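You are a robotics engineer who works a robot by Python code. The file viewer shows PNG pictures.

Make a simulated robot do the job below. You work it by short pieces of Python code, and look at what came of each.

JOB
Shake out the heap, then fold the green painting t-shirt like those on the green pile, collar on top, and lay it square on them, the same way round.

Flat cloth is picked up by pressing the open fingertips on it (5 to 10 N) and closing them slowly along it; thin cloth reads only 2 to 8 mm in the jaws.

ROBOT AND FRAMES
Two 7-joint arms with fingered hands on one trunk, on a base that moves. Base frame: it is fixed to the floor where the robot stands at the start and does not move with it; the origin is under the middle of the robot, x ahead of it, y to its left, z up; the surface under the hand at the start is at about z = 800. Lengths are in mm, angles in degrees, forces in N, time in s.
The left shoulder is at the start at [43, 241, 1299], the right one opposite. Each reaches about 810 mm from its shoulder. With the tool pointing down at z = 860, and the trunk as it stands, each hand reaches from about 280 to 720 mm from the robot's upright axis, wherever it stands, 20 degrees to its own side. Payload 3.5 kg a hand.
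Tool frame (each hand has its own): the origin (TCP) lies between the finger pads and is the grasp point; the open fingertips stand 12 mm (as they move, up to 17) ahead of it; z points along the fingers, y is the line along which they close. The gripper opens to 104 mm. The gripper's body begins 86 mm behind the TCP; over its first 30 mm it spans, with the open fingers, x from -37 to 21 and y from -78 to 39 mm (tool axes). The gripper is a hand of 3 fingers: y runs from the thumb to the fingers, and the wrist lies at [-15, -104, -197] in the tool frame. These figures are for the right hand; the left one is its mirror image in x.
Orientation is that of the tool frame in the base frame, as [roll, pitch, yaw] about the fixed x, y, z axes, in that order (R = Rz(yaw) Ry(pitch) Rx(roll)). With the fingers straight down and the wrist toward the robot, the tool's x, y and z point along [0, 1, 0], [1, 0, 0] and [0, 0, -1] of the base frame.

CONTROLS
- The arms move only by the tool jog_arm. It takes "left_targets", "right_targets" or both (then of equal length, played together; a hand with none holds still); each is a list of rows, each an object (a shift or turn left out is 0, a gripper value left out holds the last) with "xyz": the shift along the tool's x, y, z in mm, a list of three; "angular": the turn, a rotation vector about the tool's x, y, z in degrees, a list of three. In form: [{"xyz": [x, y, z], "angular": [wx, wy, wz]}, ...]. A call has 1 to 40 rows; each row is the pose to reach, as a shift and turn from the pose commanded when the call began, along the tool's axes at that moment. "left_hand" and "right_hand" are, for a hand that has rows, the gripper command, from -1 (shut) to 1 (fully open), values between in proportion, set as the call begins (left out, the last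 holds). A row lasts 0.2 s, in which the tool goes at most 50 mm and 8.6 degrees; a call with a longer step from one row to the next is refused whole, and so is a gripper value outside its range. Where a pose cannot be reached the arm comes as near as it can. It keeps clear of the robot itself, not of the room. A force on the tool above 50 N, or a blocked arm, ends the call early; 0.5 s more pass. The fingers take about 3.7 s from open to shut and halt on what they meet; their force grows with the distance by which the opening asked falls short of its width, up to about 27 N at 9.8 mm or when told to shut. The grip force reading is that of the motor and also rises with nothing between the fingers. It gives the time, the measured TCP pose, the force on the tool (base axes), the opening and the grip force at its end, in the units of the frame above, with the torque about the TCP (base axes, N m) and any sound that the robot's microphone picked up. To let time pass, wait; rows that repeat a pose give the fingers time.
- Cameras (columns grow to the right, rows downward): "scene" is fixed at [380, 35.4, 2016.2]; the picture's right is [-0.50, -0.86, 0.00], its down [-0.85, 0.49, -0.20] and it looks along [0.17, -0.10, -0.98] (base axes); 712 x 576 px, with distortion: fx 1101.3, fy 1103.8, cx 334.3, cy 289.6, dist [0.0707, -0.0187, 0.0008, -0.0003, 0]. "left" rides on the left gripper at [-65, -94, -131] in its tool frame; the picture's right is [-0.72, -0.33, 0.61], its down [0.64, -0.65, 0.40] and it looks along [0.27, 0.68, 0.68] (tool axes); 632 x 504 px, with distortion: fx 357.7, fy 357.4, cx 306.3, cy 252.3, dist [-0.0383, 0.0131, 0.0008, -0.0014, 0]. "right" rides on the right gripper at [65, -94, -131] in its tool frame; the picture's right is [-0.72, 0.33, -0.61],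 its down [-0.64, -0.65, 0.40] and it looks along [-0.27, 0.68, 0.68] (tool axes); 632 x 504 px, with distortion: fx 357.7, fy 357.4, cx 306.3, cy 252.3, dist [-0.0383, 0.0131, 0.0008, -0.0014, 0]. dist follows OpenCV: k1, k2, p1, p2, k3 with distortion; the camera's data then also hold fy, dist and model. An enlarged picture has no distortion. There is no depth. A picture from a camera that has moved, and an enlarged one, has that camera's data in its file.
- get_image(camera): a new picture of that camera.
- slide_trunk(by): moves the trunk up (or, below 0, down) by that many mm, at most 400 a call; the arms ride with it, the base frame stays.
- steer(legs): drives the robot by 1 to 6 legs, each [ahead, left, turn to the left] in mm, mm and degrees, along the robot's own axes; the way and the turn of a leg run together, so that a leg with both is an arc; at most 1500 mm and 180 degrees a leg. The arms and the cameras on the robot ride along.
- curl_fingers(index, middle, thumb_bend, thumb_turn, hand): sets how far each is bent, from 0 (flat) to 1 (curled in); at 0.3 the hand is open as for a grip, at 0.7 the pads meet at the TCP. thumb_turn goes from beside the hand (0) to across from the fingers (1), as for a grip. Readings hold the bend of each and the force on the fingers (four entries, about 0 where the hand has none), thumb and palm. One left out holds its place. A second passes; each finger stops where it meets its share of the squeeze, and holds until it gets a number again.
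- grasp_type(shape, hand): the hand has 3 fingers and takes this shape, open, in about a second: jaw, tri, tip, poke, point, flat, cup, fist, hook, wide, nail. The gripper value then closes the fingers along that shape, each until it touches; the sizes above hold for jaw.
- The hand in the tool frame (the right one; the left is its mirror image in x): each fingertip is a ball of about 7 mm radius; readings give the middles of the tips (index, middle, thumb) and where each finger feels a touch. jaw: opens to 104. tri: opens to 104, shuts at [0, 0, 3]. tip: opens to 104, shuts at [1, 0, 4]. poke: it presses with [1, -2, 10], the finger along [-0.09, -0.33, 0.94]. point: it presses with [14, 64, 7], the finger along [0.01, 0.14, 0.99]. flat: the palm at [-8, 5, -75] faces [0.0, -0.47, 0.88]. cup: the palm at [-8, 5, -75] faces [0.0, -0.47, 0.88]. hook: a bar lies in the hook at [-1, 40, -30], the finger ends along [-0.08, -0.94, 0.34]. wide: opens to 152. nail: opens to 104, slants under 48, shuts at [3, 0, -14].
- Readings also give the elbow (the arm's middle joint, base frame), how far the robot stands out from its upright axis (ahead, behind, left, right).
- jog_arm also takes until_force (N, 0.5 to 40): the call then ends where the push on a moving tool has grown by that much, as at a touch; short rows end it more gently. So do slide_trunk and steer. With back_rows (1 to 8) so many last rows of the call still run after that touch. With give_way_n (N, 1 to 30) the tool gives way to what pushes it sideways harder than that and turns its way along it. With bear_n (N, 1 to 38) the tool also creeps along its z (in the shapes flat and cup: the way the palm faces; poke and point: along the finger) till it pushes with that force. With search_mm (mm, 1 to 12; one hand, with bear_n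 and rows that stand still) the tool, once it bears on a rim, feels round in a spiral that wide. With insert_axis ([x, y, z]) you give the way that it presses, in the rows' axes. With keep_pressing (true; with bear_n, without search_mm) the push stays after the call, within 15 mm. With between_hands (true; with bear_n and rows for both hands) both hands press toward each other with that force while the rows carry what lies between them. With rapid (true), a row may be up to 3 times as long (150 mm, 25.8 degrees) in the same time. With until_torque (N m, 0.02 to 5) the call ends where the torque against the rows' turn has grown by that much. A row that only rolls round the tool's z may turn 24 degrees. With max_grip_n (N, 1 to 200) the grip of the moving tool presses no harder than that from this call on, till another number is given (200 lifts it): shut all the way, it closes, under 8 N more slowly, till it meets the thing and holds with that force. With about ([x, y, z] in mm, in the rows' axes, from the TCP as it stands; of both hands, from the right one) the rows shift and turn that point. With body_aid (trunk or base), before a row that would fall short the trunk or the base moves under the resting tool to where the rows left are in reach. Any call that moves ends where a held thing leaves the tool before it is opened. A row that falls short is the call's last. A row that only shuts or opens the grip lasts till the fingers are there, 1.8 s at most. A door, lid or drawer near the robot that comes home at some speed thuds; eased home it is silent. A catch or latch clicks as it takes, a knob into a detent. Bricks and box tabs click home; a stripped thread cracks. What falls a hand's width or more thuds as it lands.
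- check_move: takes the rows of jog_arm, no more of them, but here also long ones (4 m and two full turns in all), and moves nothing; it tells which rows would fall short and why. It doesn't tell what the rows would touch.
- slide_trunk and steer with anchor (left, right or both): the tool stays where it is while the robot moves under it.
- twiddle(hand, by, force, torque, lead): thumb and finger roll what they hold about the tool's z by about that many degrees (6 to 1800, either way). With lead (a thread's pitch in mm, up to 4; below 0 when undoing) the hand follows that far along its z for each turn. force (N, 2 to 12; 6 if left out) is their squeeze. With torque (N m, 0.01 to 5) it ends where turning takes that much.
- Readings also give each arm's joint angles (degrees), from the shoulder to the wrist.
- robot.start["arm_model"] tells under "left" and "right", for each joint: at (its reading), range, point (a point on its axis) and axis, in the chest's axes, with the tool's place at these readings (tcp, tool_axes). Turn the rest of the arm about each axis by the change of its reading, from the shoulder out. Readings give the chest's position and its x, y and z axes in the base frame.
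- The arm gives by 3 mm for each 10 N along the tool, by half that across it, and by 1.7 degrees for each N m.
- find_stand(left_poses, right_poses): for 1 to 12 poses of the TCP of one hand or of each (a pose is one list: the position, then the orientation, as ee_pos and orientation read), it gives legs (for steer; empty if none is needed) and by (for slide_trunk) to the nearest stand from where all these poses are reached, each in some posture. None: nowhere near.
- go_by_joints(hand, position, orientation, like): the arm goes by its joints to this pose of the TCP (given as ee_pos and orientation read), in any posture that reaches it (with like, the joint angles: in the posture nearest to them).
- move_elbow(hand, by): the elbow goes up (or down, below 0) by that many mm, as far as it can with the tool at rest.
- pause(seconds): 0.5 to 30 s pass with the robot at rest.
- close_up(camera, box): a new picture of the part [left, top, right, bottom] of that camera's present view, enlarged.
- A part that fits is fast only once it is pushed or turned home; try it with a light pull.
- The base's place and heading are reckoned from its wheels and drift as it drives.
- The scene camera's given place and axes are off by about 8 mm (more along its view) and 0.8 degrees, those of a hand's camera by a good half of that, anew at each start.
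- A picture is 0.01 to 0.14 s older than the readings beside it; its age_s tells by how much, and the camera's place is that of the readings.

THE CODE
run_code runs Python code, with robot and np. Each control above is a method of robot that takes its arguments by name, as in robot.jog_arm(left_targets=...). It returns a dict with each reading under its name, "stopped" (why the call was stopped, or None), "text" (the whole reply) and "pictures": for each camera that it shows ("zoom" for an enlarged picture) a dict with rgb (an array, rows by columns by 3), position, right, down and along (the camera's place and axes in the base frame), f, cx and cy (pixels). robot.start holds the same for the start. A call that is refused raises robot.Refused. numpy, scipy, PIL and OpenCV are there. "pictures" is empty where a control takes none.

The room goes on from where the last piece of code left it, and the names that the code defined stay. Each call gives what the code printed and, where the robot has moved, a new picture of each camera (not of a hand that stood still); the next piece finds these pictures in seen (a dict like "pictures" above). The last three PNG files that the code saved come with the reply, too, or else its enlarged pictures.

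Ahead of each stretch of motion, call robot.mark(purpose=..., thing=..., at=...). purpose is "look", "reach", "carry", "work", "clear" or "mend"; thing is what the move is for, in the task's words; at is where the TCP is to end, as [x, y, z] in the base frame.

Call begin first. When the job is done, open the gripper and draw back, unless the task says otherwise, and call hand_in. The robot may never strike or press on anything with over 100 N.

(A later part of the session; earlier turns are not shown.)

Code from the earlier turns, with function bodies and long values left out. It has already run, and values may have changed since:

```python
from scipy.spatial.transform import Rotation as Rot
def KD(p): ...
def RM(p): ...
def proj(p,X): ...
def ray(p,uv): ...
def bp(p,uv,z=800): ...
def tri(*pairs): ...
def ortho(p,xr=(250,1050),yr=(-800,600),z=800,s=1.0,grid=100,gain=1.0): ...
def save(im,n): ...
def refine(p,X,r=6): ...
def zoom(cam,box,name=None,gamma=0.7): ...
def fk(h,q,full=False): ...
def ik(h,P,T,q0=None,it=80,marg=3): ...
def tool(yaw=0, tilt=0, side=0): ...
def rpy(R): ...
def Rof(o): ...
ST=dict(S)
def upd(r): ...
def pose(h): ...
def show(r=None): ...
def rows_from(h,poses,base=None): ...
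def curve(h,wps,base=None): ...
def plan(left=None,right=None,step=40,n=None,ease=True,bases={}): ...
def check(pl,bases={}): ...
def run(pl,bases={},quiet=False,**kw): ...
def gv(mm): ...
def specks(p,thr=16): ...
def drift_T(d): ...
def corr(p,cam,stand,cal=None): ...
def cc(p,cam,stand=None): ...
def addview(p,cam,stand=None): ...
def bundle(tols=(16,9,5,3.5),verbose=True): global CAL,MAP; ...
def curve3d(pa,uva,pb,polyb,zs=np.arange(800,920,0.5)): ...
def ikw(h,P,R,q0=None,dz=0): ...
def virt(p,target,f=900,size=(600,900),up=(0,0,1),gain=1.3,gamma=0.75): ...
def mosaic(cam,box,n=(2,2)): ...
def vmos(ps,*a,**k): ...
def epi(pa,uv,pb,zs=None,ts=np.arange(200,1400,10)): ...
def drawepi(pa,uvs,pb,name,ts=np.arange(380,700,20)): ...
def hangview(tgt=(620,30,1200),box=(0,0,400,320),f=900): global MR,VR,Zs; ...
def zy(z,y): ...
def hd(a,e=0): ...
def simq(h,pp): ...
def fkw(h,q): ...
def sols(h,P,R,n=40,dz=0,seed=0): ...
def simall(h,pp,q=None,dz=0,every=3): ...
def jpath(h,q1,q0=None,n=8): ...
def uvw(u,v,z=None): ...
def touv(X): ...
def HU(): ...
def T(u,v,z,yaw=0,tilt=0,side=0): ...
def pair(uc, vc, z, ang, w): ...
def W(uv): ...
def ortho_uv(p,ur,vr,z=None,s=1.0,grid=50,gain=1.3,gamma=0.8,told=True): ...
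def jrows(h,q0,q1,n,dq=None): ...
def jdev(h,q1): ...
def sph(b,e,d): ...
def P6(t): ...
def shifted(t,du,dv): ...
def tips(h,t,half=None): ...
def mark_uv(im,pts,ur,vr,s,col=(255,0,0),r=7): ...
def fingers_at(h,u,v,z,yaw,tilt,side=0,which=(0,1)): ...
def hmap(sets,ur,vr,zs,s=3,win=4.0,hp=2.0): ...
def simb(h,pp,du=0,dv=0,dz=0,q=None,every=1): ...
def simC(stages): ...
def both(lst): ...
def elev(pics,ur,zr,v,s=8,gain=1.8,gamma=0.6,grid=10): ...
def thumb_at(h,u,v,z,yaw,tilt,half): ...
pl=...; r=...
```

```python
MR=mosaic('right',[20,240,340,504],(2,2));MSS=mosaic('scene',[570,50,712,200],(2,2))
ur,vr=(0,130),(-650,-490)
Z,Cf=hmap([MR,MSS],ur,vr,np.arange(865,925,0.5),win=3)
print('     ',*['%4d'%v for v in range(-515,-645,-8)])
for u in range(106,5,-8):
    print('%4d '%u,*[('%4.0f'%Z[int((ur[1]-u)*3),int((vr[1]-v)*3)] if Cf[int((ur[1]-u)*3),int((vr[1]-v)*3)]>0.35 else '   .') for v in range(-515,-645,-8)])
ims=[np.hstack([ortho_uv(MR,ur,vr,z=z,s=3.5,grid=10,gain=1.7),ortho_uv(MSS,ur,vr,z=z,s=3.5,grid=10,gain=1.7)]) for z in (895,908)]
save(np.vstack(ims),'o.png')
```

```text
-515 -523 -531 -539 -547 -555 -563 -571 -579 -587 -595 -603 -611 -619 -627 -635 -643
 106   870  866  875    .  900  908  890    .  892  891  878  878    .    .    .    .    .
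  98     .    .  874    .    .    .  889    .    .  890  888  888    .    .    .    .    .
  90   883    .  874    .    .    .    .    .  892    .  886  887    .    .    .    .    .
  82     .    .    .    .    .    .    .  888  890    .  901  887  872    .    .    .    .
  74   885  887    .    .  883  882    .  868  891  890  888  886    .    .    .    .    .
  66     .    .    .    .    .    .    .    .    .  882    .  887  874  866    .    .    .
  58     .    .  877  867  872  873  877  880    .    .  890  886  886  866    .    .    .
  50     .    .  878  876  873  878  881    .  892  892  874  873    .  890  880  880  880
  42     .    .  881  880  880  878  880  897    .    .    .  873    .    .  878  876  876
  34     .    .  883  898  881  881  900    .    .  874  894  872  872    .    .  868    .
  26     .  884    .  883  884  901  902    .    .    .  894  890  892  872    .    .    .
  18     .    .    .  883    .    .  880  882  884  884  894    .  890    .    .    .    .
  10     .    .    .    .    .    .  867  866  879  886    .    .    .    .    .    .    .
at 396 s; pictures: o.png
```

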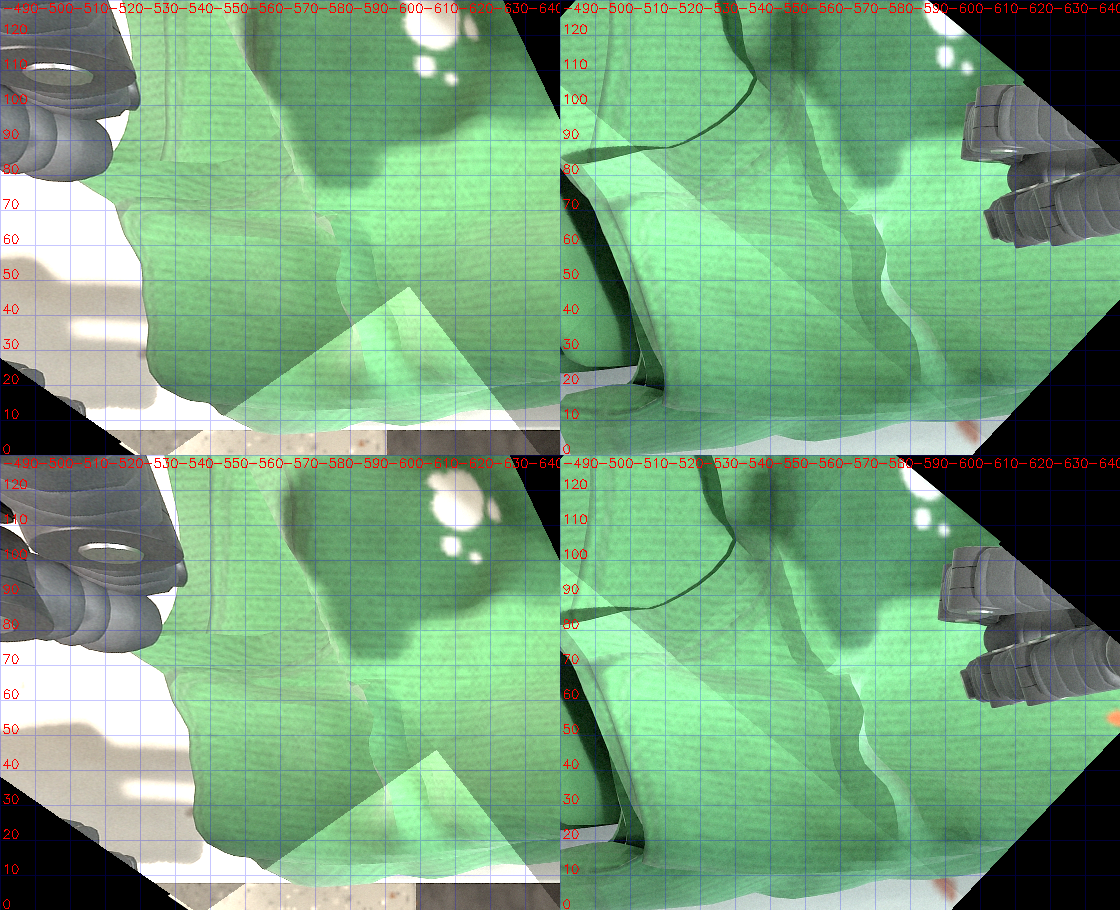

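```python
pl=plan(right=[T(54,-586,935,96,3),T(46,-585,905,100,0),T(46,-585,884,100,0)],step=16)
r=check(pl)
if 'every row' in r['text']:
    r=run(pl,right_hand=gv(34))
    print(touv(tips('right',pose('right'))).round(1))
    r=upd(robot.jog_arm(right_targets=[{}]*9,right_hand=-1));print(ST['right_finger_force'],ST['right_ft_force'])
    pl=plan(right=[T(48,-585,905,100,1),T(55,-585,928,99,4)],step=12)
    r=run(pl)
    MSS=mosaic('scene',[460,0,712,210],(2,2))
    save(ortho_uv(MSS,(-20,290),(-730,-440),z=872,s=3.0,grid=20,gain=1.6),'o.png')
    ME=mosaic('left',[250,130,560,440],(2,2));save(elev(ME,(-20,130),(825,975),-512,s=6),'o2.png')
```

```text
every row is in reach
right fingertips at the last pose, as now bent (base frame): [[573.0, -482.0, 879.0], [593.0, -474.0, 880.0], [585.0, -483.0, 884.0]]
right at [ 582.6 -482.   884.3] err [-0.3  0.3  0.3] rot err 0.3 F [-0.2, -0.7, 0.3] open 35.3 grip 0.0 q [71.8, 21.1, -90.0, 112.0, 72.2, -53.6, -11.9]
t 397.7 stopped None []
[[  35.4 -562.1  879.7]
 [  52.8 -558.7  880.7]
 [  49.3 -609.3  881.3]]
26.8 [0.3, -0.4, 0.5]
right at [ 591.9 -480.5  927.9] err [ 0.2 -0.  -0.1] rot err 0.2 F [-0.2, -0.5, -0.3] open 0.0 grip 27.2 q [74.3, 23.5, -85.3, 114.5, 77.5, -54.1, -12.3]
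t 403.0 stopped None []
at 406 s; pictures: scene, right, o.png, o2.png
```

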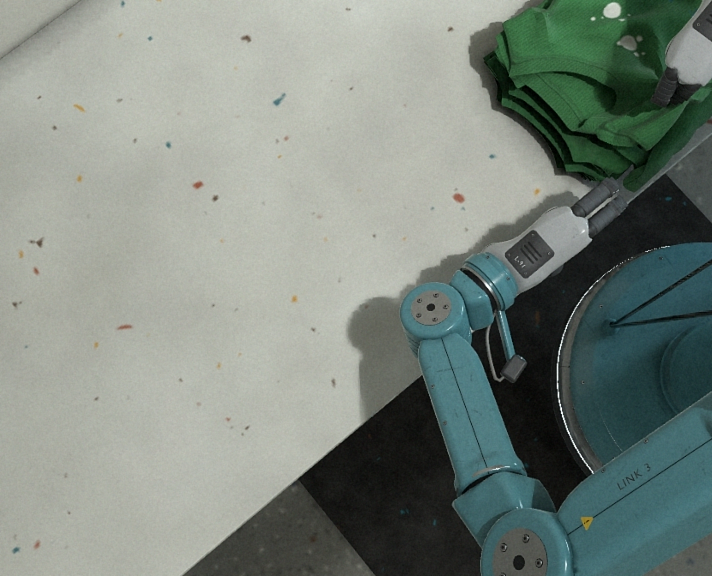

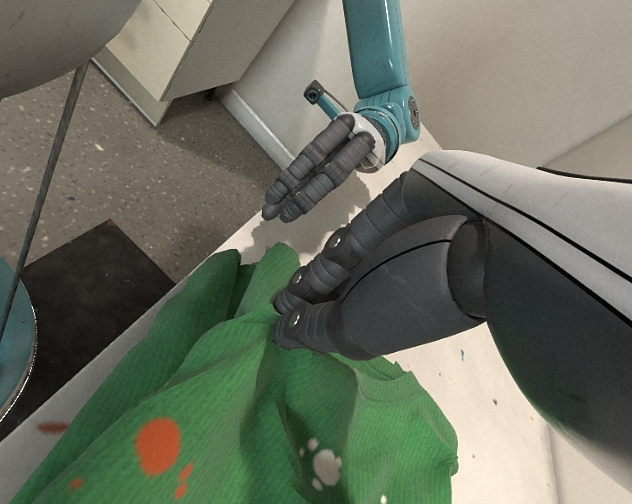

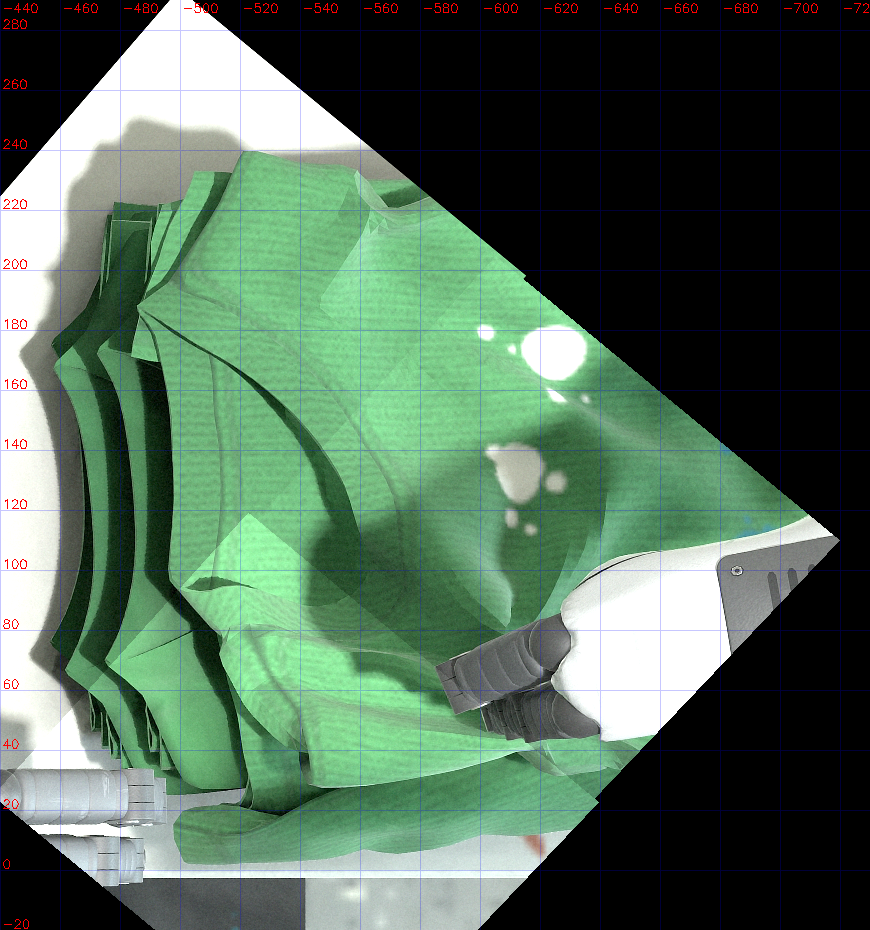

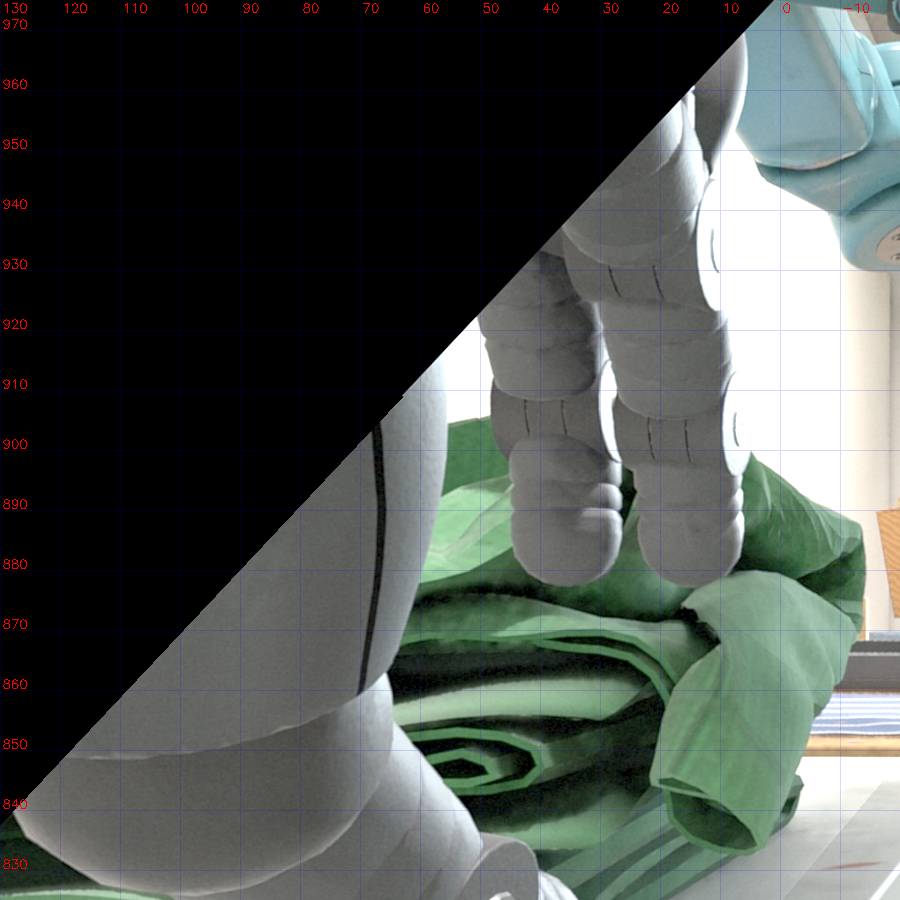

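```python
robot.mark(purpose='mend',thing='near hem flap of the t-shirt, drawn back in',at=list(uvw(95,-505,892)))
pl=plan(left=[T(9,-490,853,-90,50),T(9,-536,852,-90,50)],right=[T(60,-586,940,99,9),T(66,-587,952,99,14)],step=14)
r=check(pl)
if 'every row' in r['text']:
    r=run(pl,left_hand=gv(52))
    print(touv(tips('left',pose('left'))).round(1))
    ZE=cc(zoom('left',[230,220,450,440],'l0.png'),'left')
    pl=plan(left=[T(9,-530,868,-90,50),T(9,-521,879,-90,50)],n=6)
    r=run(pl,left_hand=gv(28))
    print(touv(tips('left',pose('left'))).round(1))
    ZE=cc(zoom('left',[230,230,440,410],'l.png'),'left')
```

```text
every row is in reach
left fingertips at the last pose, as now bent (base frame): [[535.0, -465.0, 873.0], [552.0, -462.0, 873.0], [533.0, -425.0, 827.0]]
right fingertips at the last pose, as now bent (base frame): [[596.0, -479.0, 948.0], [608.0, -473.0, 949.0], [605.0, -486.0, 946.0]]
left at [ 536.2 -441.9  852.3] err [-0.6 -0.2  0.3] rot err 0.3 F [1.4, 1.2, 0.0] open 50.4 grip 0.1 q [1.9, 48.9, -33.4, 104.9, 136.3, -55.9, -109.3]
right at [ 602.8 -480.4  951.9] err [-0.1 -0.2 -0.1] rot err 0.2 F [-0.3, -0.4, -0.3] open 0.0 grip 27.2 q [71.2, 28.9, -80.4, 115.2, 85.3, -48.0, -22.0]
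t 408.4 stopped None []
[[   2.2 -559.7  874.4]
 [  19.3 -561.   874.8]
 [   9.  -517.   823.8]]
left at [ 534.  -427.2  879. ] err [ 0.2 -0.2  0. ] rot err 0.3 F [2.0, 0.3, -0.4] open 16.1 grip 1.6 q [0.2, 53.4, -29.9, 109.9, 138.2, -55.1, -107.0]
t 410.7 stopped None []
[[   3.4 -531.   885.6]
 [  19.6 -532.4  888.5]
 [   9.2 -515.6  870.5]]
at 411 s; pictures: scene, right, left, l0.png, l.png
```

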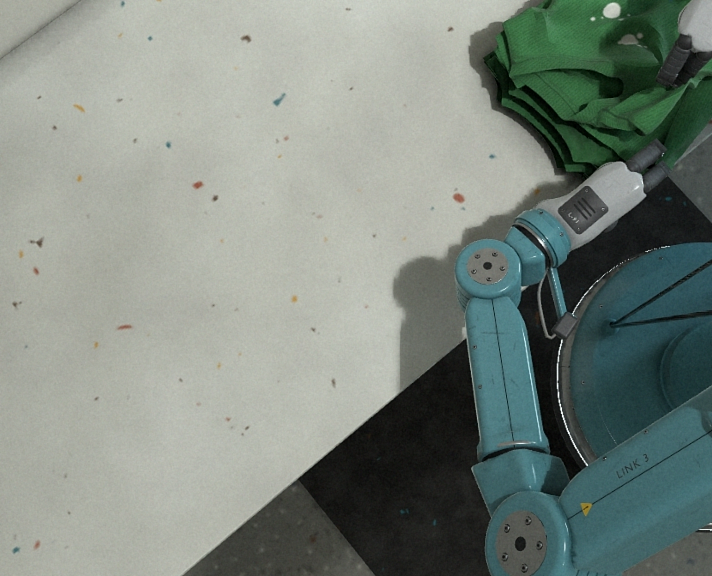

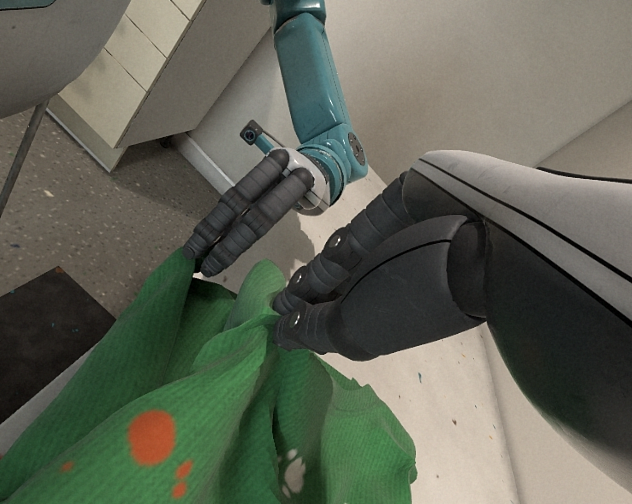

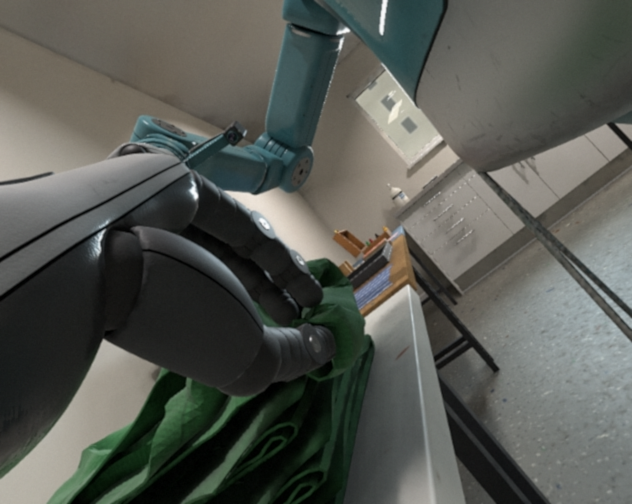

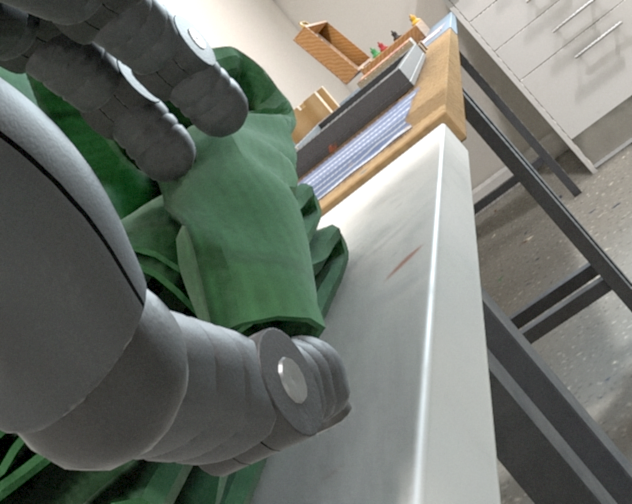

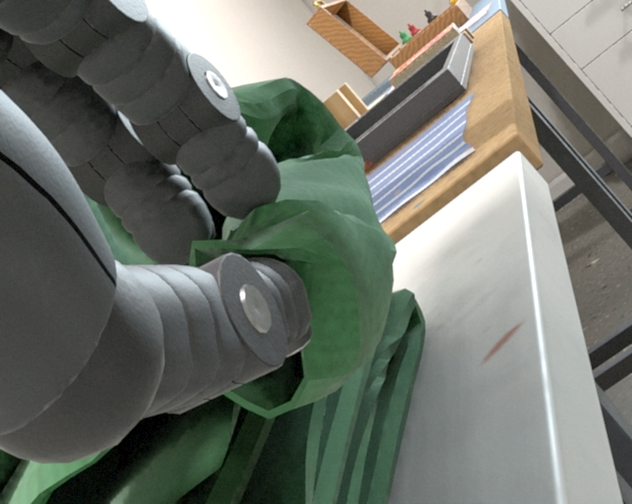

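```python
pl=plan(left=[T(9,-524,877,-90,50)],n=2);pl['left']+= [pl['left'][-1]]*6
r=run(pl,left_hand=-1)
pl=plan(left=[T(11,-521,893,-90,50),T(40,-516,897,-90,50)],step=12)
r=check(pl)
if 'every row' in r['text']:
    r=run(pl)
    ZE=cc(zoom('left',[230,200,480,420],'l.png'),'left')
    MSS=mosaic('scene',[460,0,712,210],(2,2))
    save(ortho_uv(MSS,(-20,290),(-730,-440),z=872,s=3.0,grid=20,gain=1.6),'o.png')
```

```text
left at [ 534.6 -429.6  877.5] err [0.2 0.4 0.5] rot err 0.3 F [1.4, 1.0, 0.0] open 0.0 grip 3.4 q [0.4, 52.7, -30.2, 109.3, 138.1, -55.3, -106.9]
t 415.3 stopped None []
every row is in reach
left fingertips at the last pose, as now bent (base frame): [[559.0, -425.0, 899.0], [575.0, -419.0, 896.0], [563.0, -416.0, 892.0]]
left at [ 563.3 -416.3  896.2] err [ 0.1 -0.4 -0.8] rot err 0.4 F [0.9, 0.4, -0.1] open 0.0 grip 26.4 q [6.9, 53.3, -31.0, 107.4, 139.3, -56.7, -102.3]
t 417.2 stopped None []
at 417 s; pictures: scene, left, l.png, o.png
```

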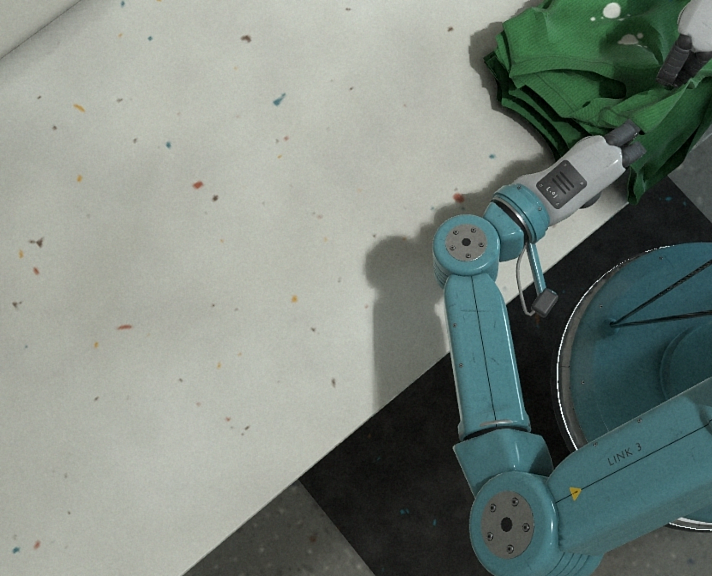

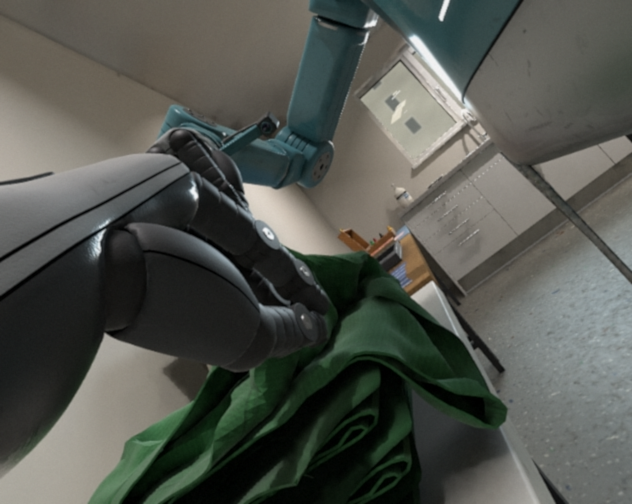

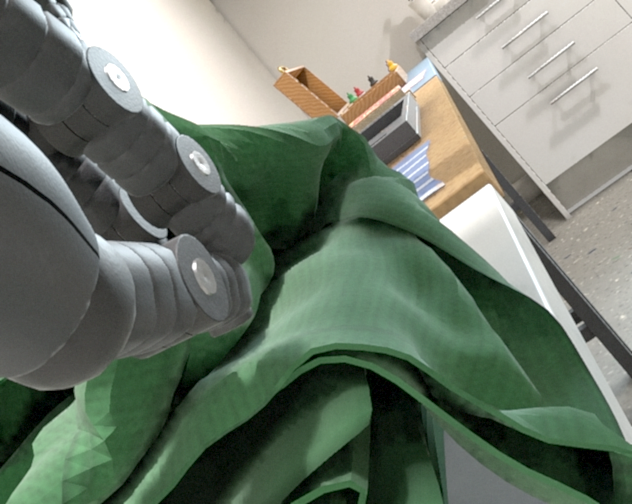

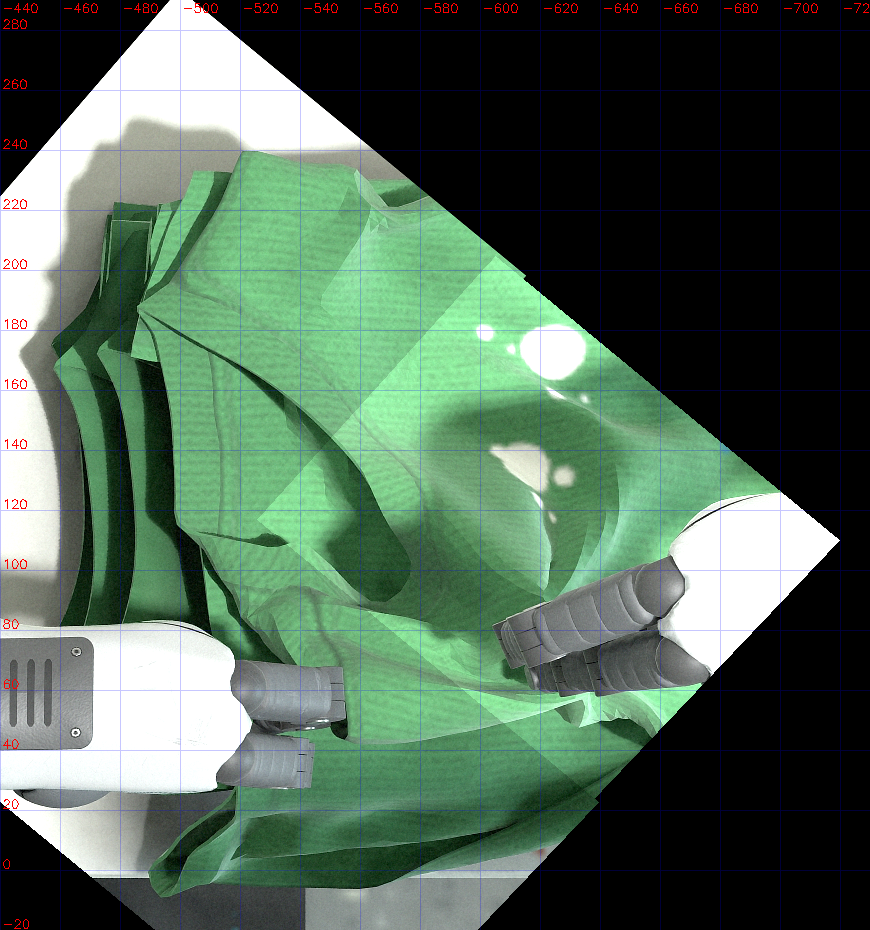

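```python
ZE=cc(zoom('left',[350,260,530,440],'l.png'),'left');ZS=cc(zoom('scene',[612,110,712,215],'s.png'),'scene')
ME=mosaic('left',[300,220,560,470],(2,2));save(elev(ME,(-30,90),(810,920),-505,s=8),'o2.png')
pr=robot.get_image(camera='right')['pictures']['right'];print(touv(ZE['position']))
```

```text
[ -24.01139229 -360.65746873  908.35600907]
at 417 s; pictures: l.png, s.png, o2.png
```

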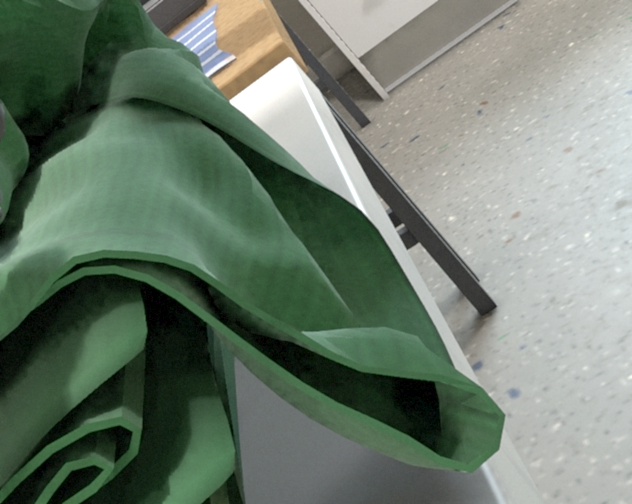

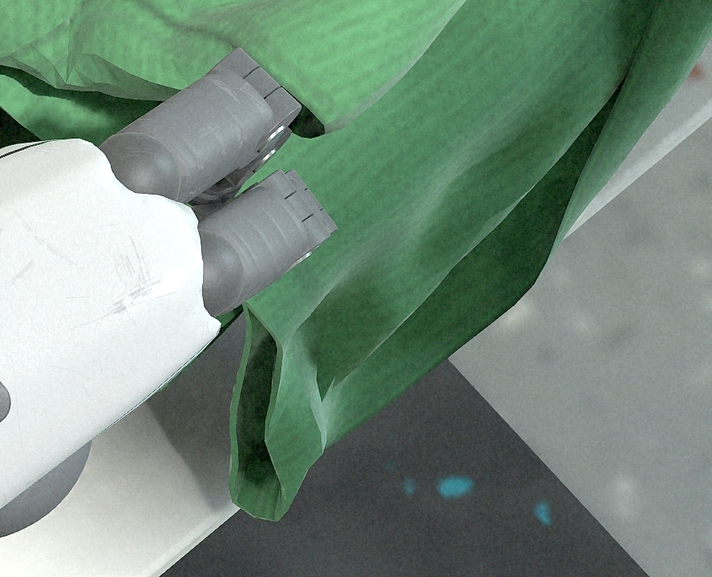

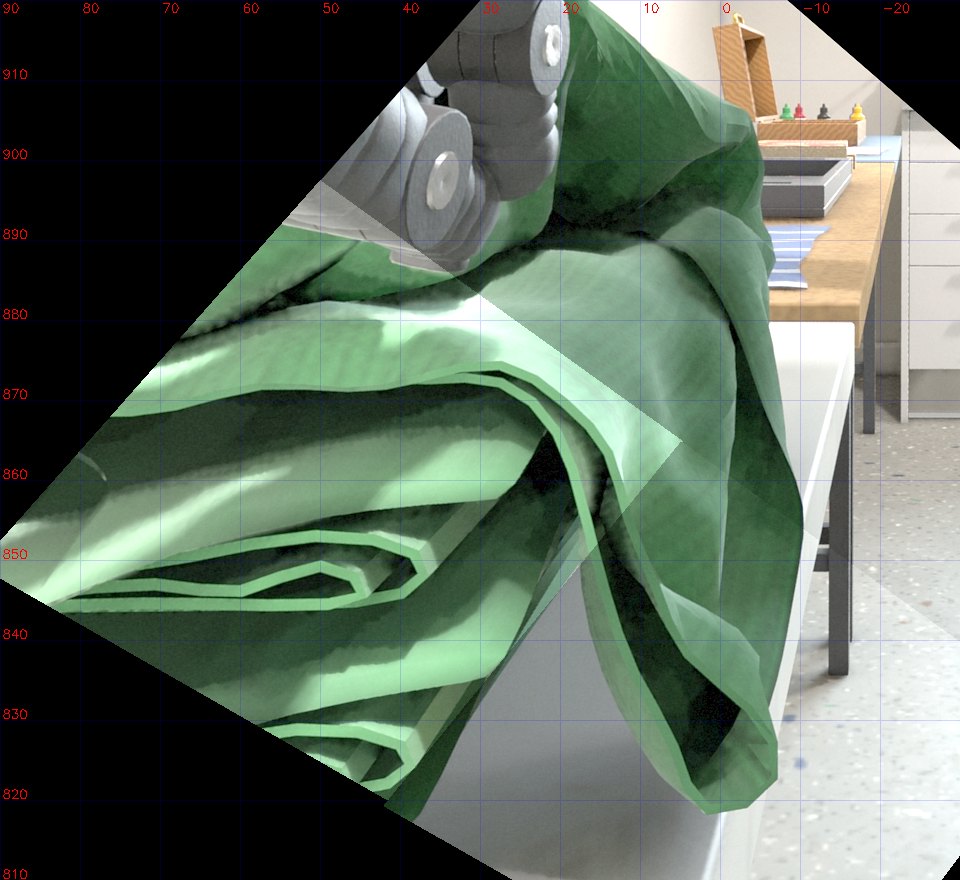

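```python
ZR=cc(zoom('right',[0,200,300,504],'r.png'),'right');print(touv(ZR['position']),ZR['rgb'].shape,ZE['rgb'].shape,ZS['rgb'].shape)
```

```text
[  22.26986352 -717.50873895 1056.46039776] (504, 632, 3) (504, 632, 3) (577, 712, 3)
at 417 s; pictures: r.png
```

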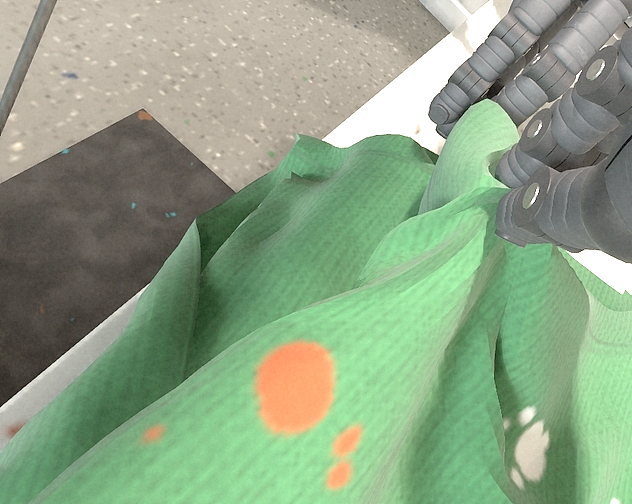

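```python
for nm,a,b,c in (('corner',(502,418),(277,520),(298,135)),('fin',(360,208),(537,285),(197,220))):
    X,e=tri((ZE,a),(ZS,b),(ZR,c));print(nm,touv(X).round(0),e)
for nm,a,b in (('corner inner',(470,470),(232,505)),('hem inner mid',(285,385),(236,385)),('hem outer mid',(305,333),(283,372))):
    X,e=tri((ZE,a),(ZS,b));print(nm,touv(X).round(0),e)
VV=uvw(0,1,0)-uvw(0,0,0)
def TR(u,v,z,roll,yaw=-90,tilt=50):
    P,R=T(u,v,z,yaw,tilt);return (P,Rot.from_rotvec(np.radians(roll)*VV).as_matrix()@R)
pp=[TR(20,-470,870,0),TR(12,-480,858,0),TR(12,-552,856,0),TR(-12,-530,878,0),TR(-5,-524,897,15),TR(30,-518,916,45),TR(60,-514,905,70),TR(72,-511,895,80)]
simb('left',pp)
r=check(plan(left=pp,step=45))
```

```text
corner [  -6. -516.  816.] [0.4, 0.9, 0.5]
fin [  -3. -587.  827.] [0.5, 1.2, 1.0]
corner inner [   2. -511.  815.] [0.5, 0.5]
hem inner mid [  19. -521.  834.] [0.0, 0.0]
hem outer mid [  14. -530.  836.] [1.1, 1.1]
   0 [20, -470, 870] [0, 56, -27, 102, 144, -64, -112] 0.2 elb [-199, -155, 1034] wr [34, -251, 916]
   1 [12, -480, 858] [-1, 55, -28, 102, 143, -63, -113] 0.4 elb [-202, -161, 1027] wr [27, -262, 904]
   2 [12, -552, 856] [4, 48, -36, 106, 135, -53, -107] 0.2 elb [-190, -187, 998] wr [27, -333, 902]
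   3 [-12, -530, 878] [-3, 55, -31, 113, 139, -52, -109] 0.1 elb [-210, -161, 1026] wr [3, -311, 924]
   4 [-5, -524, 897] [3, 57, -34, 113, 142, -52, -94] 0.2 elb [-192, -155, 1036] wr [21, -306, 937]
   5 [30, -518, 916] [17, 56, -43, 103, 147, -57, -63] 0.0 elb [-149, -161, 1035] wr [73, -299, 937]
   6 [60, -514, 905] [26, 51, -50, 90, 150, -63, -43] 0.0 elb [-118, -181, 1022] wr [109, -295, 906]
   7 [72, -511, 895] [28, 48, -53, 83, 151, -66, -36] 0.0 elb [-106, -192, 1016] wr [120, -292, 887]
every row is in reach
left fingertips at the last pose, as now bent (base frame): [[596.0, -411.0, 902.0], [596.0, -409.0, 885.0], [589.0, -406.0, 895.0]]
at 417 s; pictures: scene
```

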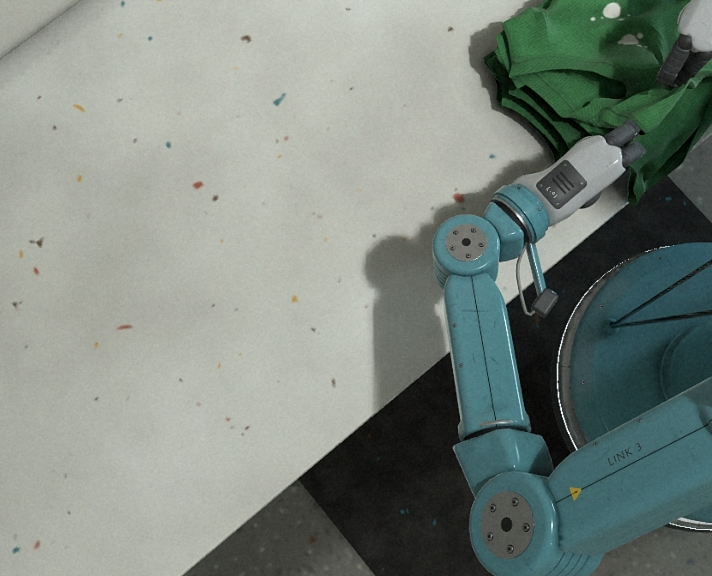

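```python
pl=plan(left=[TR(30,-482,893,0),TR(4,-472,862,-22,tilt=48),TR(-2,-492,835,-35,tilt=48),TR(-2,-544,833,-35,tilt=48)],right=[T(68,-587,956,99,15),T(71,-588,960,99,16),T(73,-588,963,99,17),T(76,-589,966,99,18)],step=18)
simb('left',pl['left'],every=3)
r=check(pl)
if 'every row' in r['text']:
    r=run(pl,left_hand=gv(40))
    print(touv(tips('left',pose('left'))).round(1))
    ZE=cc(zoom('left',[230,210,450,420],'l.png'),'left');ZS=cc(zoom('scene',[592,110,712,215],'s.png'),'scene');print(touv(ZE['position']))
```

```text
0 [37, -505, 896] [5, 55, -30, 107, 141, -58, -104] 0.3 elb [-182, -162, 1027] wr [52, -287, 942]
   3 [23, -479, 889] [-1, 58, -25, 107, 144, -60, -113] 0.4 elb [-200, -150, 1042] wr [34, -260, 938]
   6 [10, -474, 877] [-7, 58, -22, 108, 143, -60, -124] 0.3 elb [-218, -149, 1043] wr [13, -256, 930]
   9 [4, -472, 862] [-11, 56, -20, 108, 141, -60, -134] 0.3 elb [-231, -153, 1039] wr [-1, -255, 917]
   12 [0, -482, 841] [-13, 52, -20, 106, 137, -61, -144] 0.5 elb [-243, -168, 1022] wr [-14, -266, 895]
   15 [-3, -514, 834] [-12, 48, -23, 108, 133, -57, -147] 0.4 elb [-246, -182, 1007] wr [-21, -297, 886]
   17 [-2, -544, 833] [-10, 45, -27, 109, 129, -53, -144] 0.2 elb [-241, -194, 994] wr [-20, -327, 885]
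every row is in reach
left fingertips at the last pose, as now bent (base frame): [[523.0, -460.0, 831.0], [538.0, -455.0, 839.0], [530.0, -451.0, 830.0]]
right fingertips at the last pose, as now bent (base frame): [[607.0, -480.0, 962.0], [618.0, -472.0, 962.0], [617.0, -486.0, 960.0]]
left at [ 528.  -451.3  833.2] err [0.3 0.5 0.2] rot err 0.1 F [1.9, 1.8, -0.8] open 39.9 grip 0.1 q [-10.0, 44.6, -25.7, 109.1, 127.8, -54.2, -143.7]
right at [ 613.2 -480.2  965.4] err [ 0.1 -0.  -0.6] rot err 0.2 F [0.1, -0.3, 0.0] open 0.0 grip 26.9 q [69.7, 30.5, -77.5, 113.9, 90.9, -46.6, -28.2]
t 421.3 stopped None []
[[ -16.5 -565.   844.3]
 [  -3.1 -564.2  853.3]
 [  11.4 -527.1  814.5]]
[ -63.3465979  -388.37937843  810.23257268]
at 421 s; pictures: scene, right, left, l.png, s.png
```

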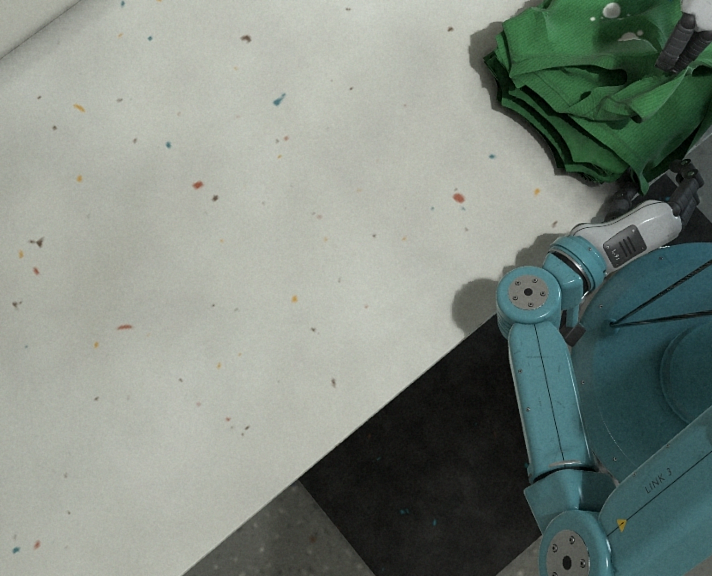

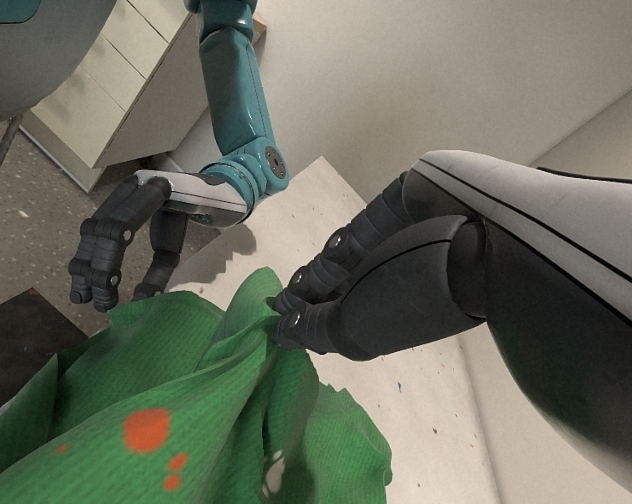

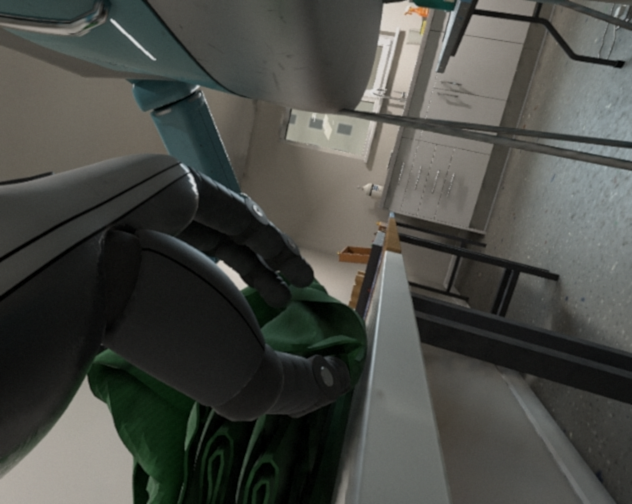

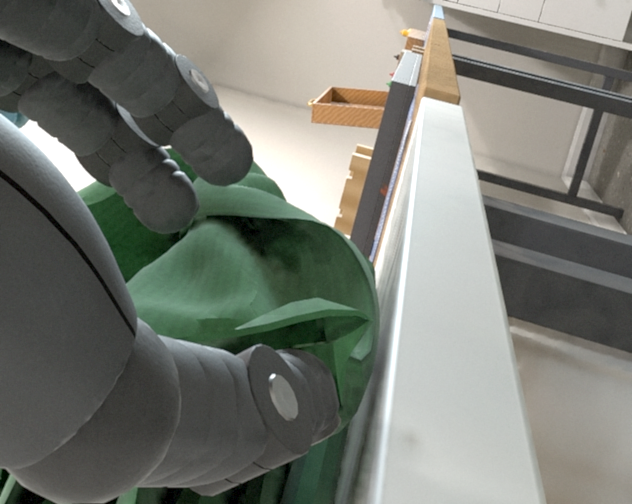

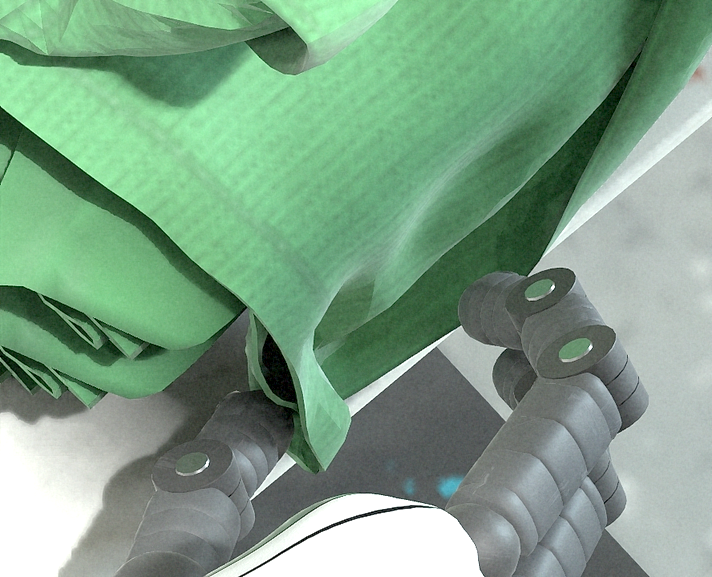

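```python
pl_=robot.get_image(camera='left')['pictures']['left']
pr_=robot.get_image(camera='right')['pictures']['right']
ps_=robot.get_image(camera='scene')['pictures']['scene']
from PIL import Image
Image.fromarray(pl_['rgb']).resize((1264,1008),Image.LANCZOS).save('l.png')
Image.fromarray(pr_['rgb']).resize((1264,1008),Image.LANCZOS).save('r.png')
Image.fromarray(ps_['rgb']).save('s.png')
print(tips('left',pose('left')))
```

```text
[[ 517.65667771 -475.2917538   844.34053112]
 [ 530.61117414 -471.73822908  853.26989193]
 [ 537.4321311  -432.46079594  814.53079292]]
at 421 s; pictures: l.png, r.png, s.png
```

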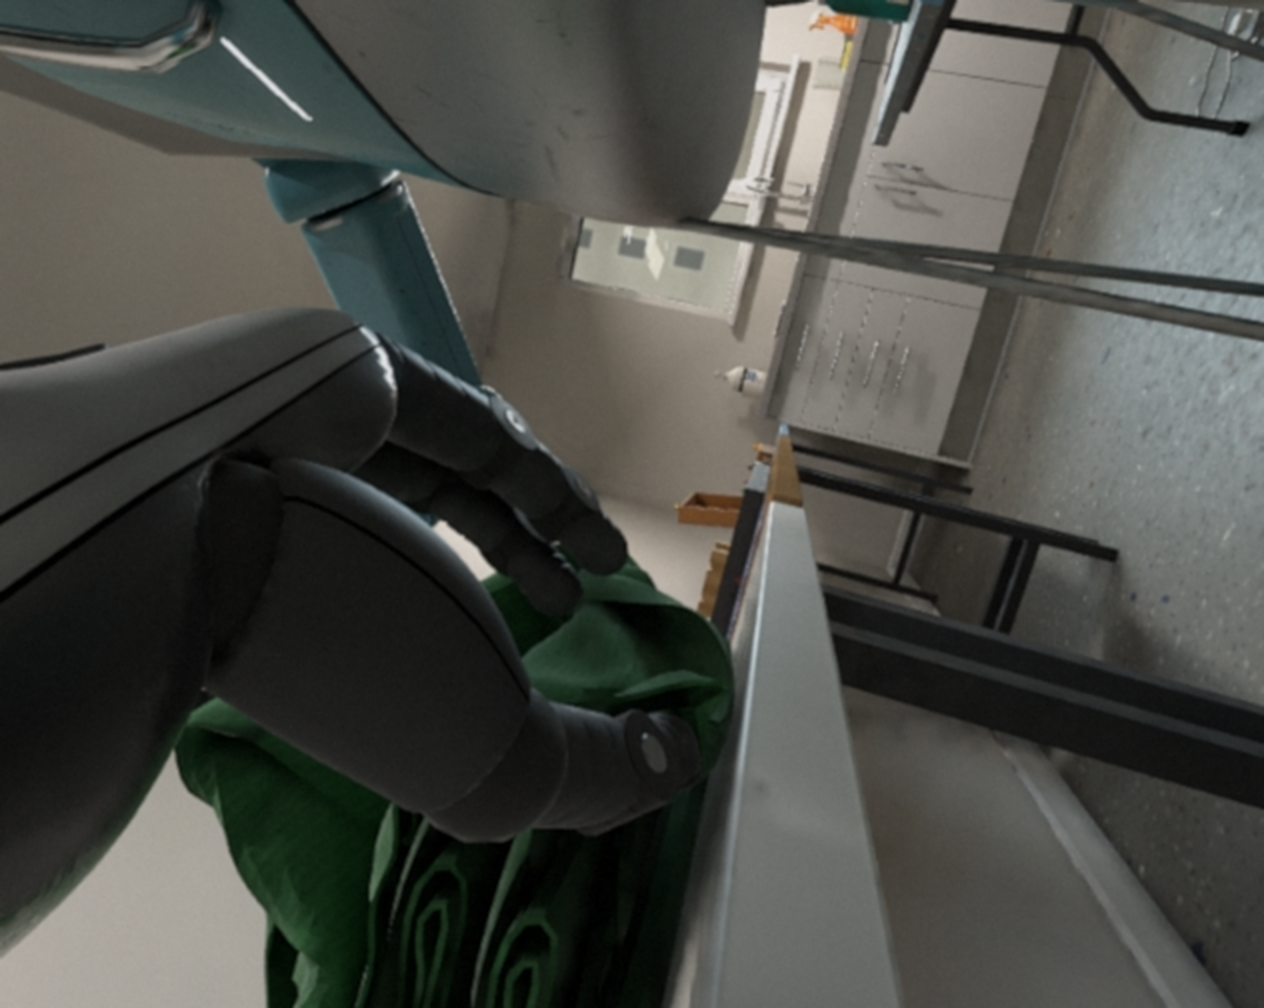

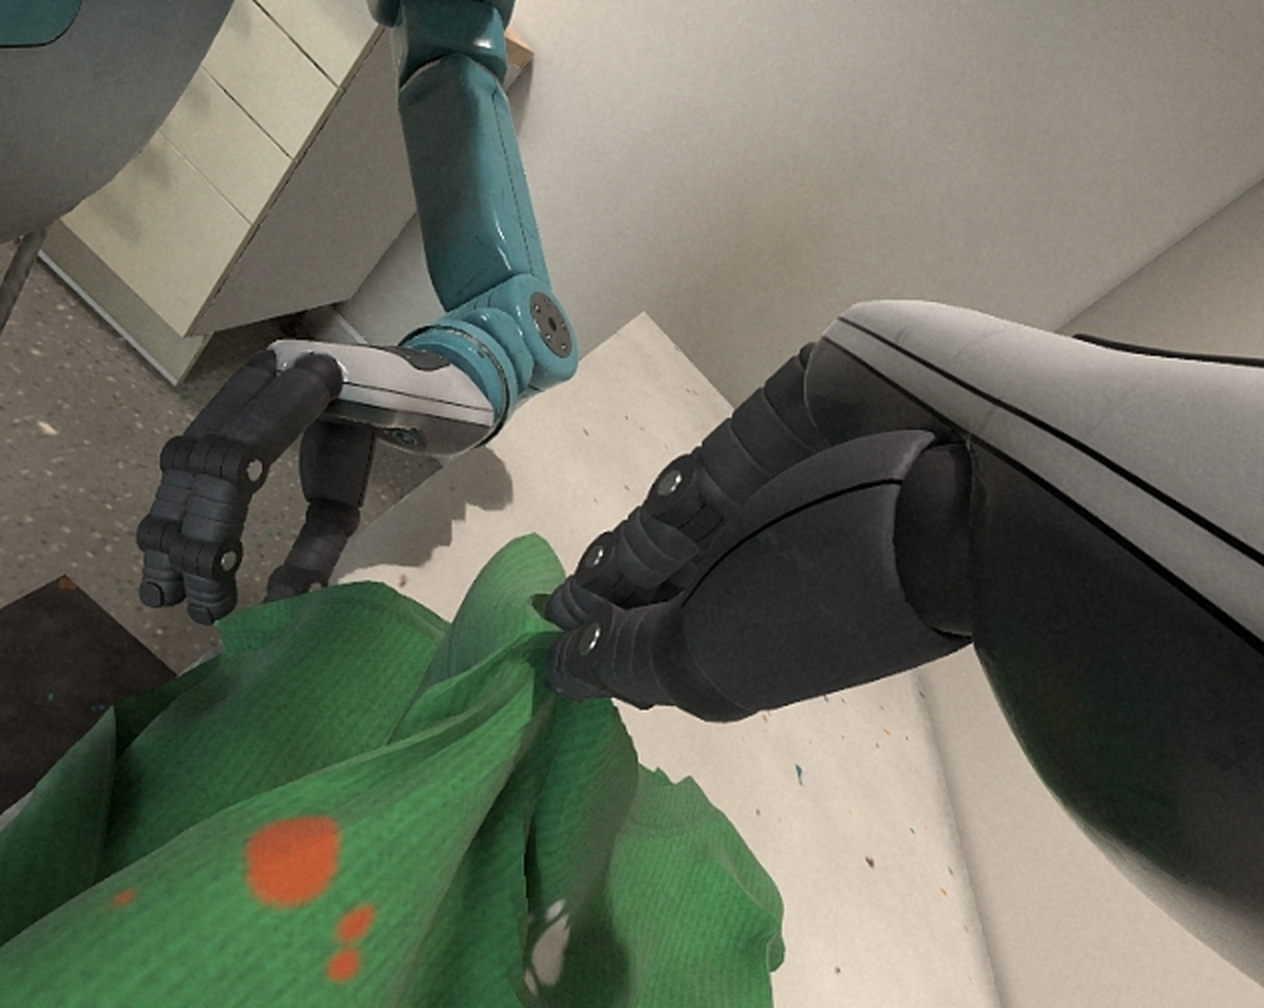

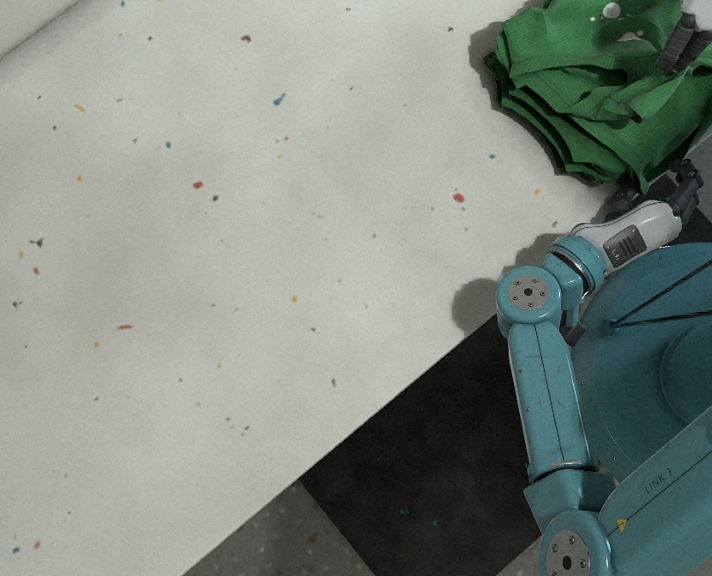

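```python
ML=mosaic('left',[180,230,440,480],(2,2))
im=elev(ML,(-50,130),(790,960),-530,s=6,gain=2.0,gamma=0.6,grid=10)
save(im,'e.png')
z1=zoom('scene',[590,110,712,230],'zs.png')
z2=zoom('right',[30,230,250,400],'zr.png')
print([touv(x) for x in tips('left',pose('left'))])
```

```text
[array([ -16.52882366, -565.04495569,  844.34053112]), array([  -3.12480713, -564.16242718,  853.26989193]), array([  11.43681117, -527.05176187,  814.53079292])]
at 421 s; pictures: e.png, zs.png, zr.png
```

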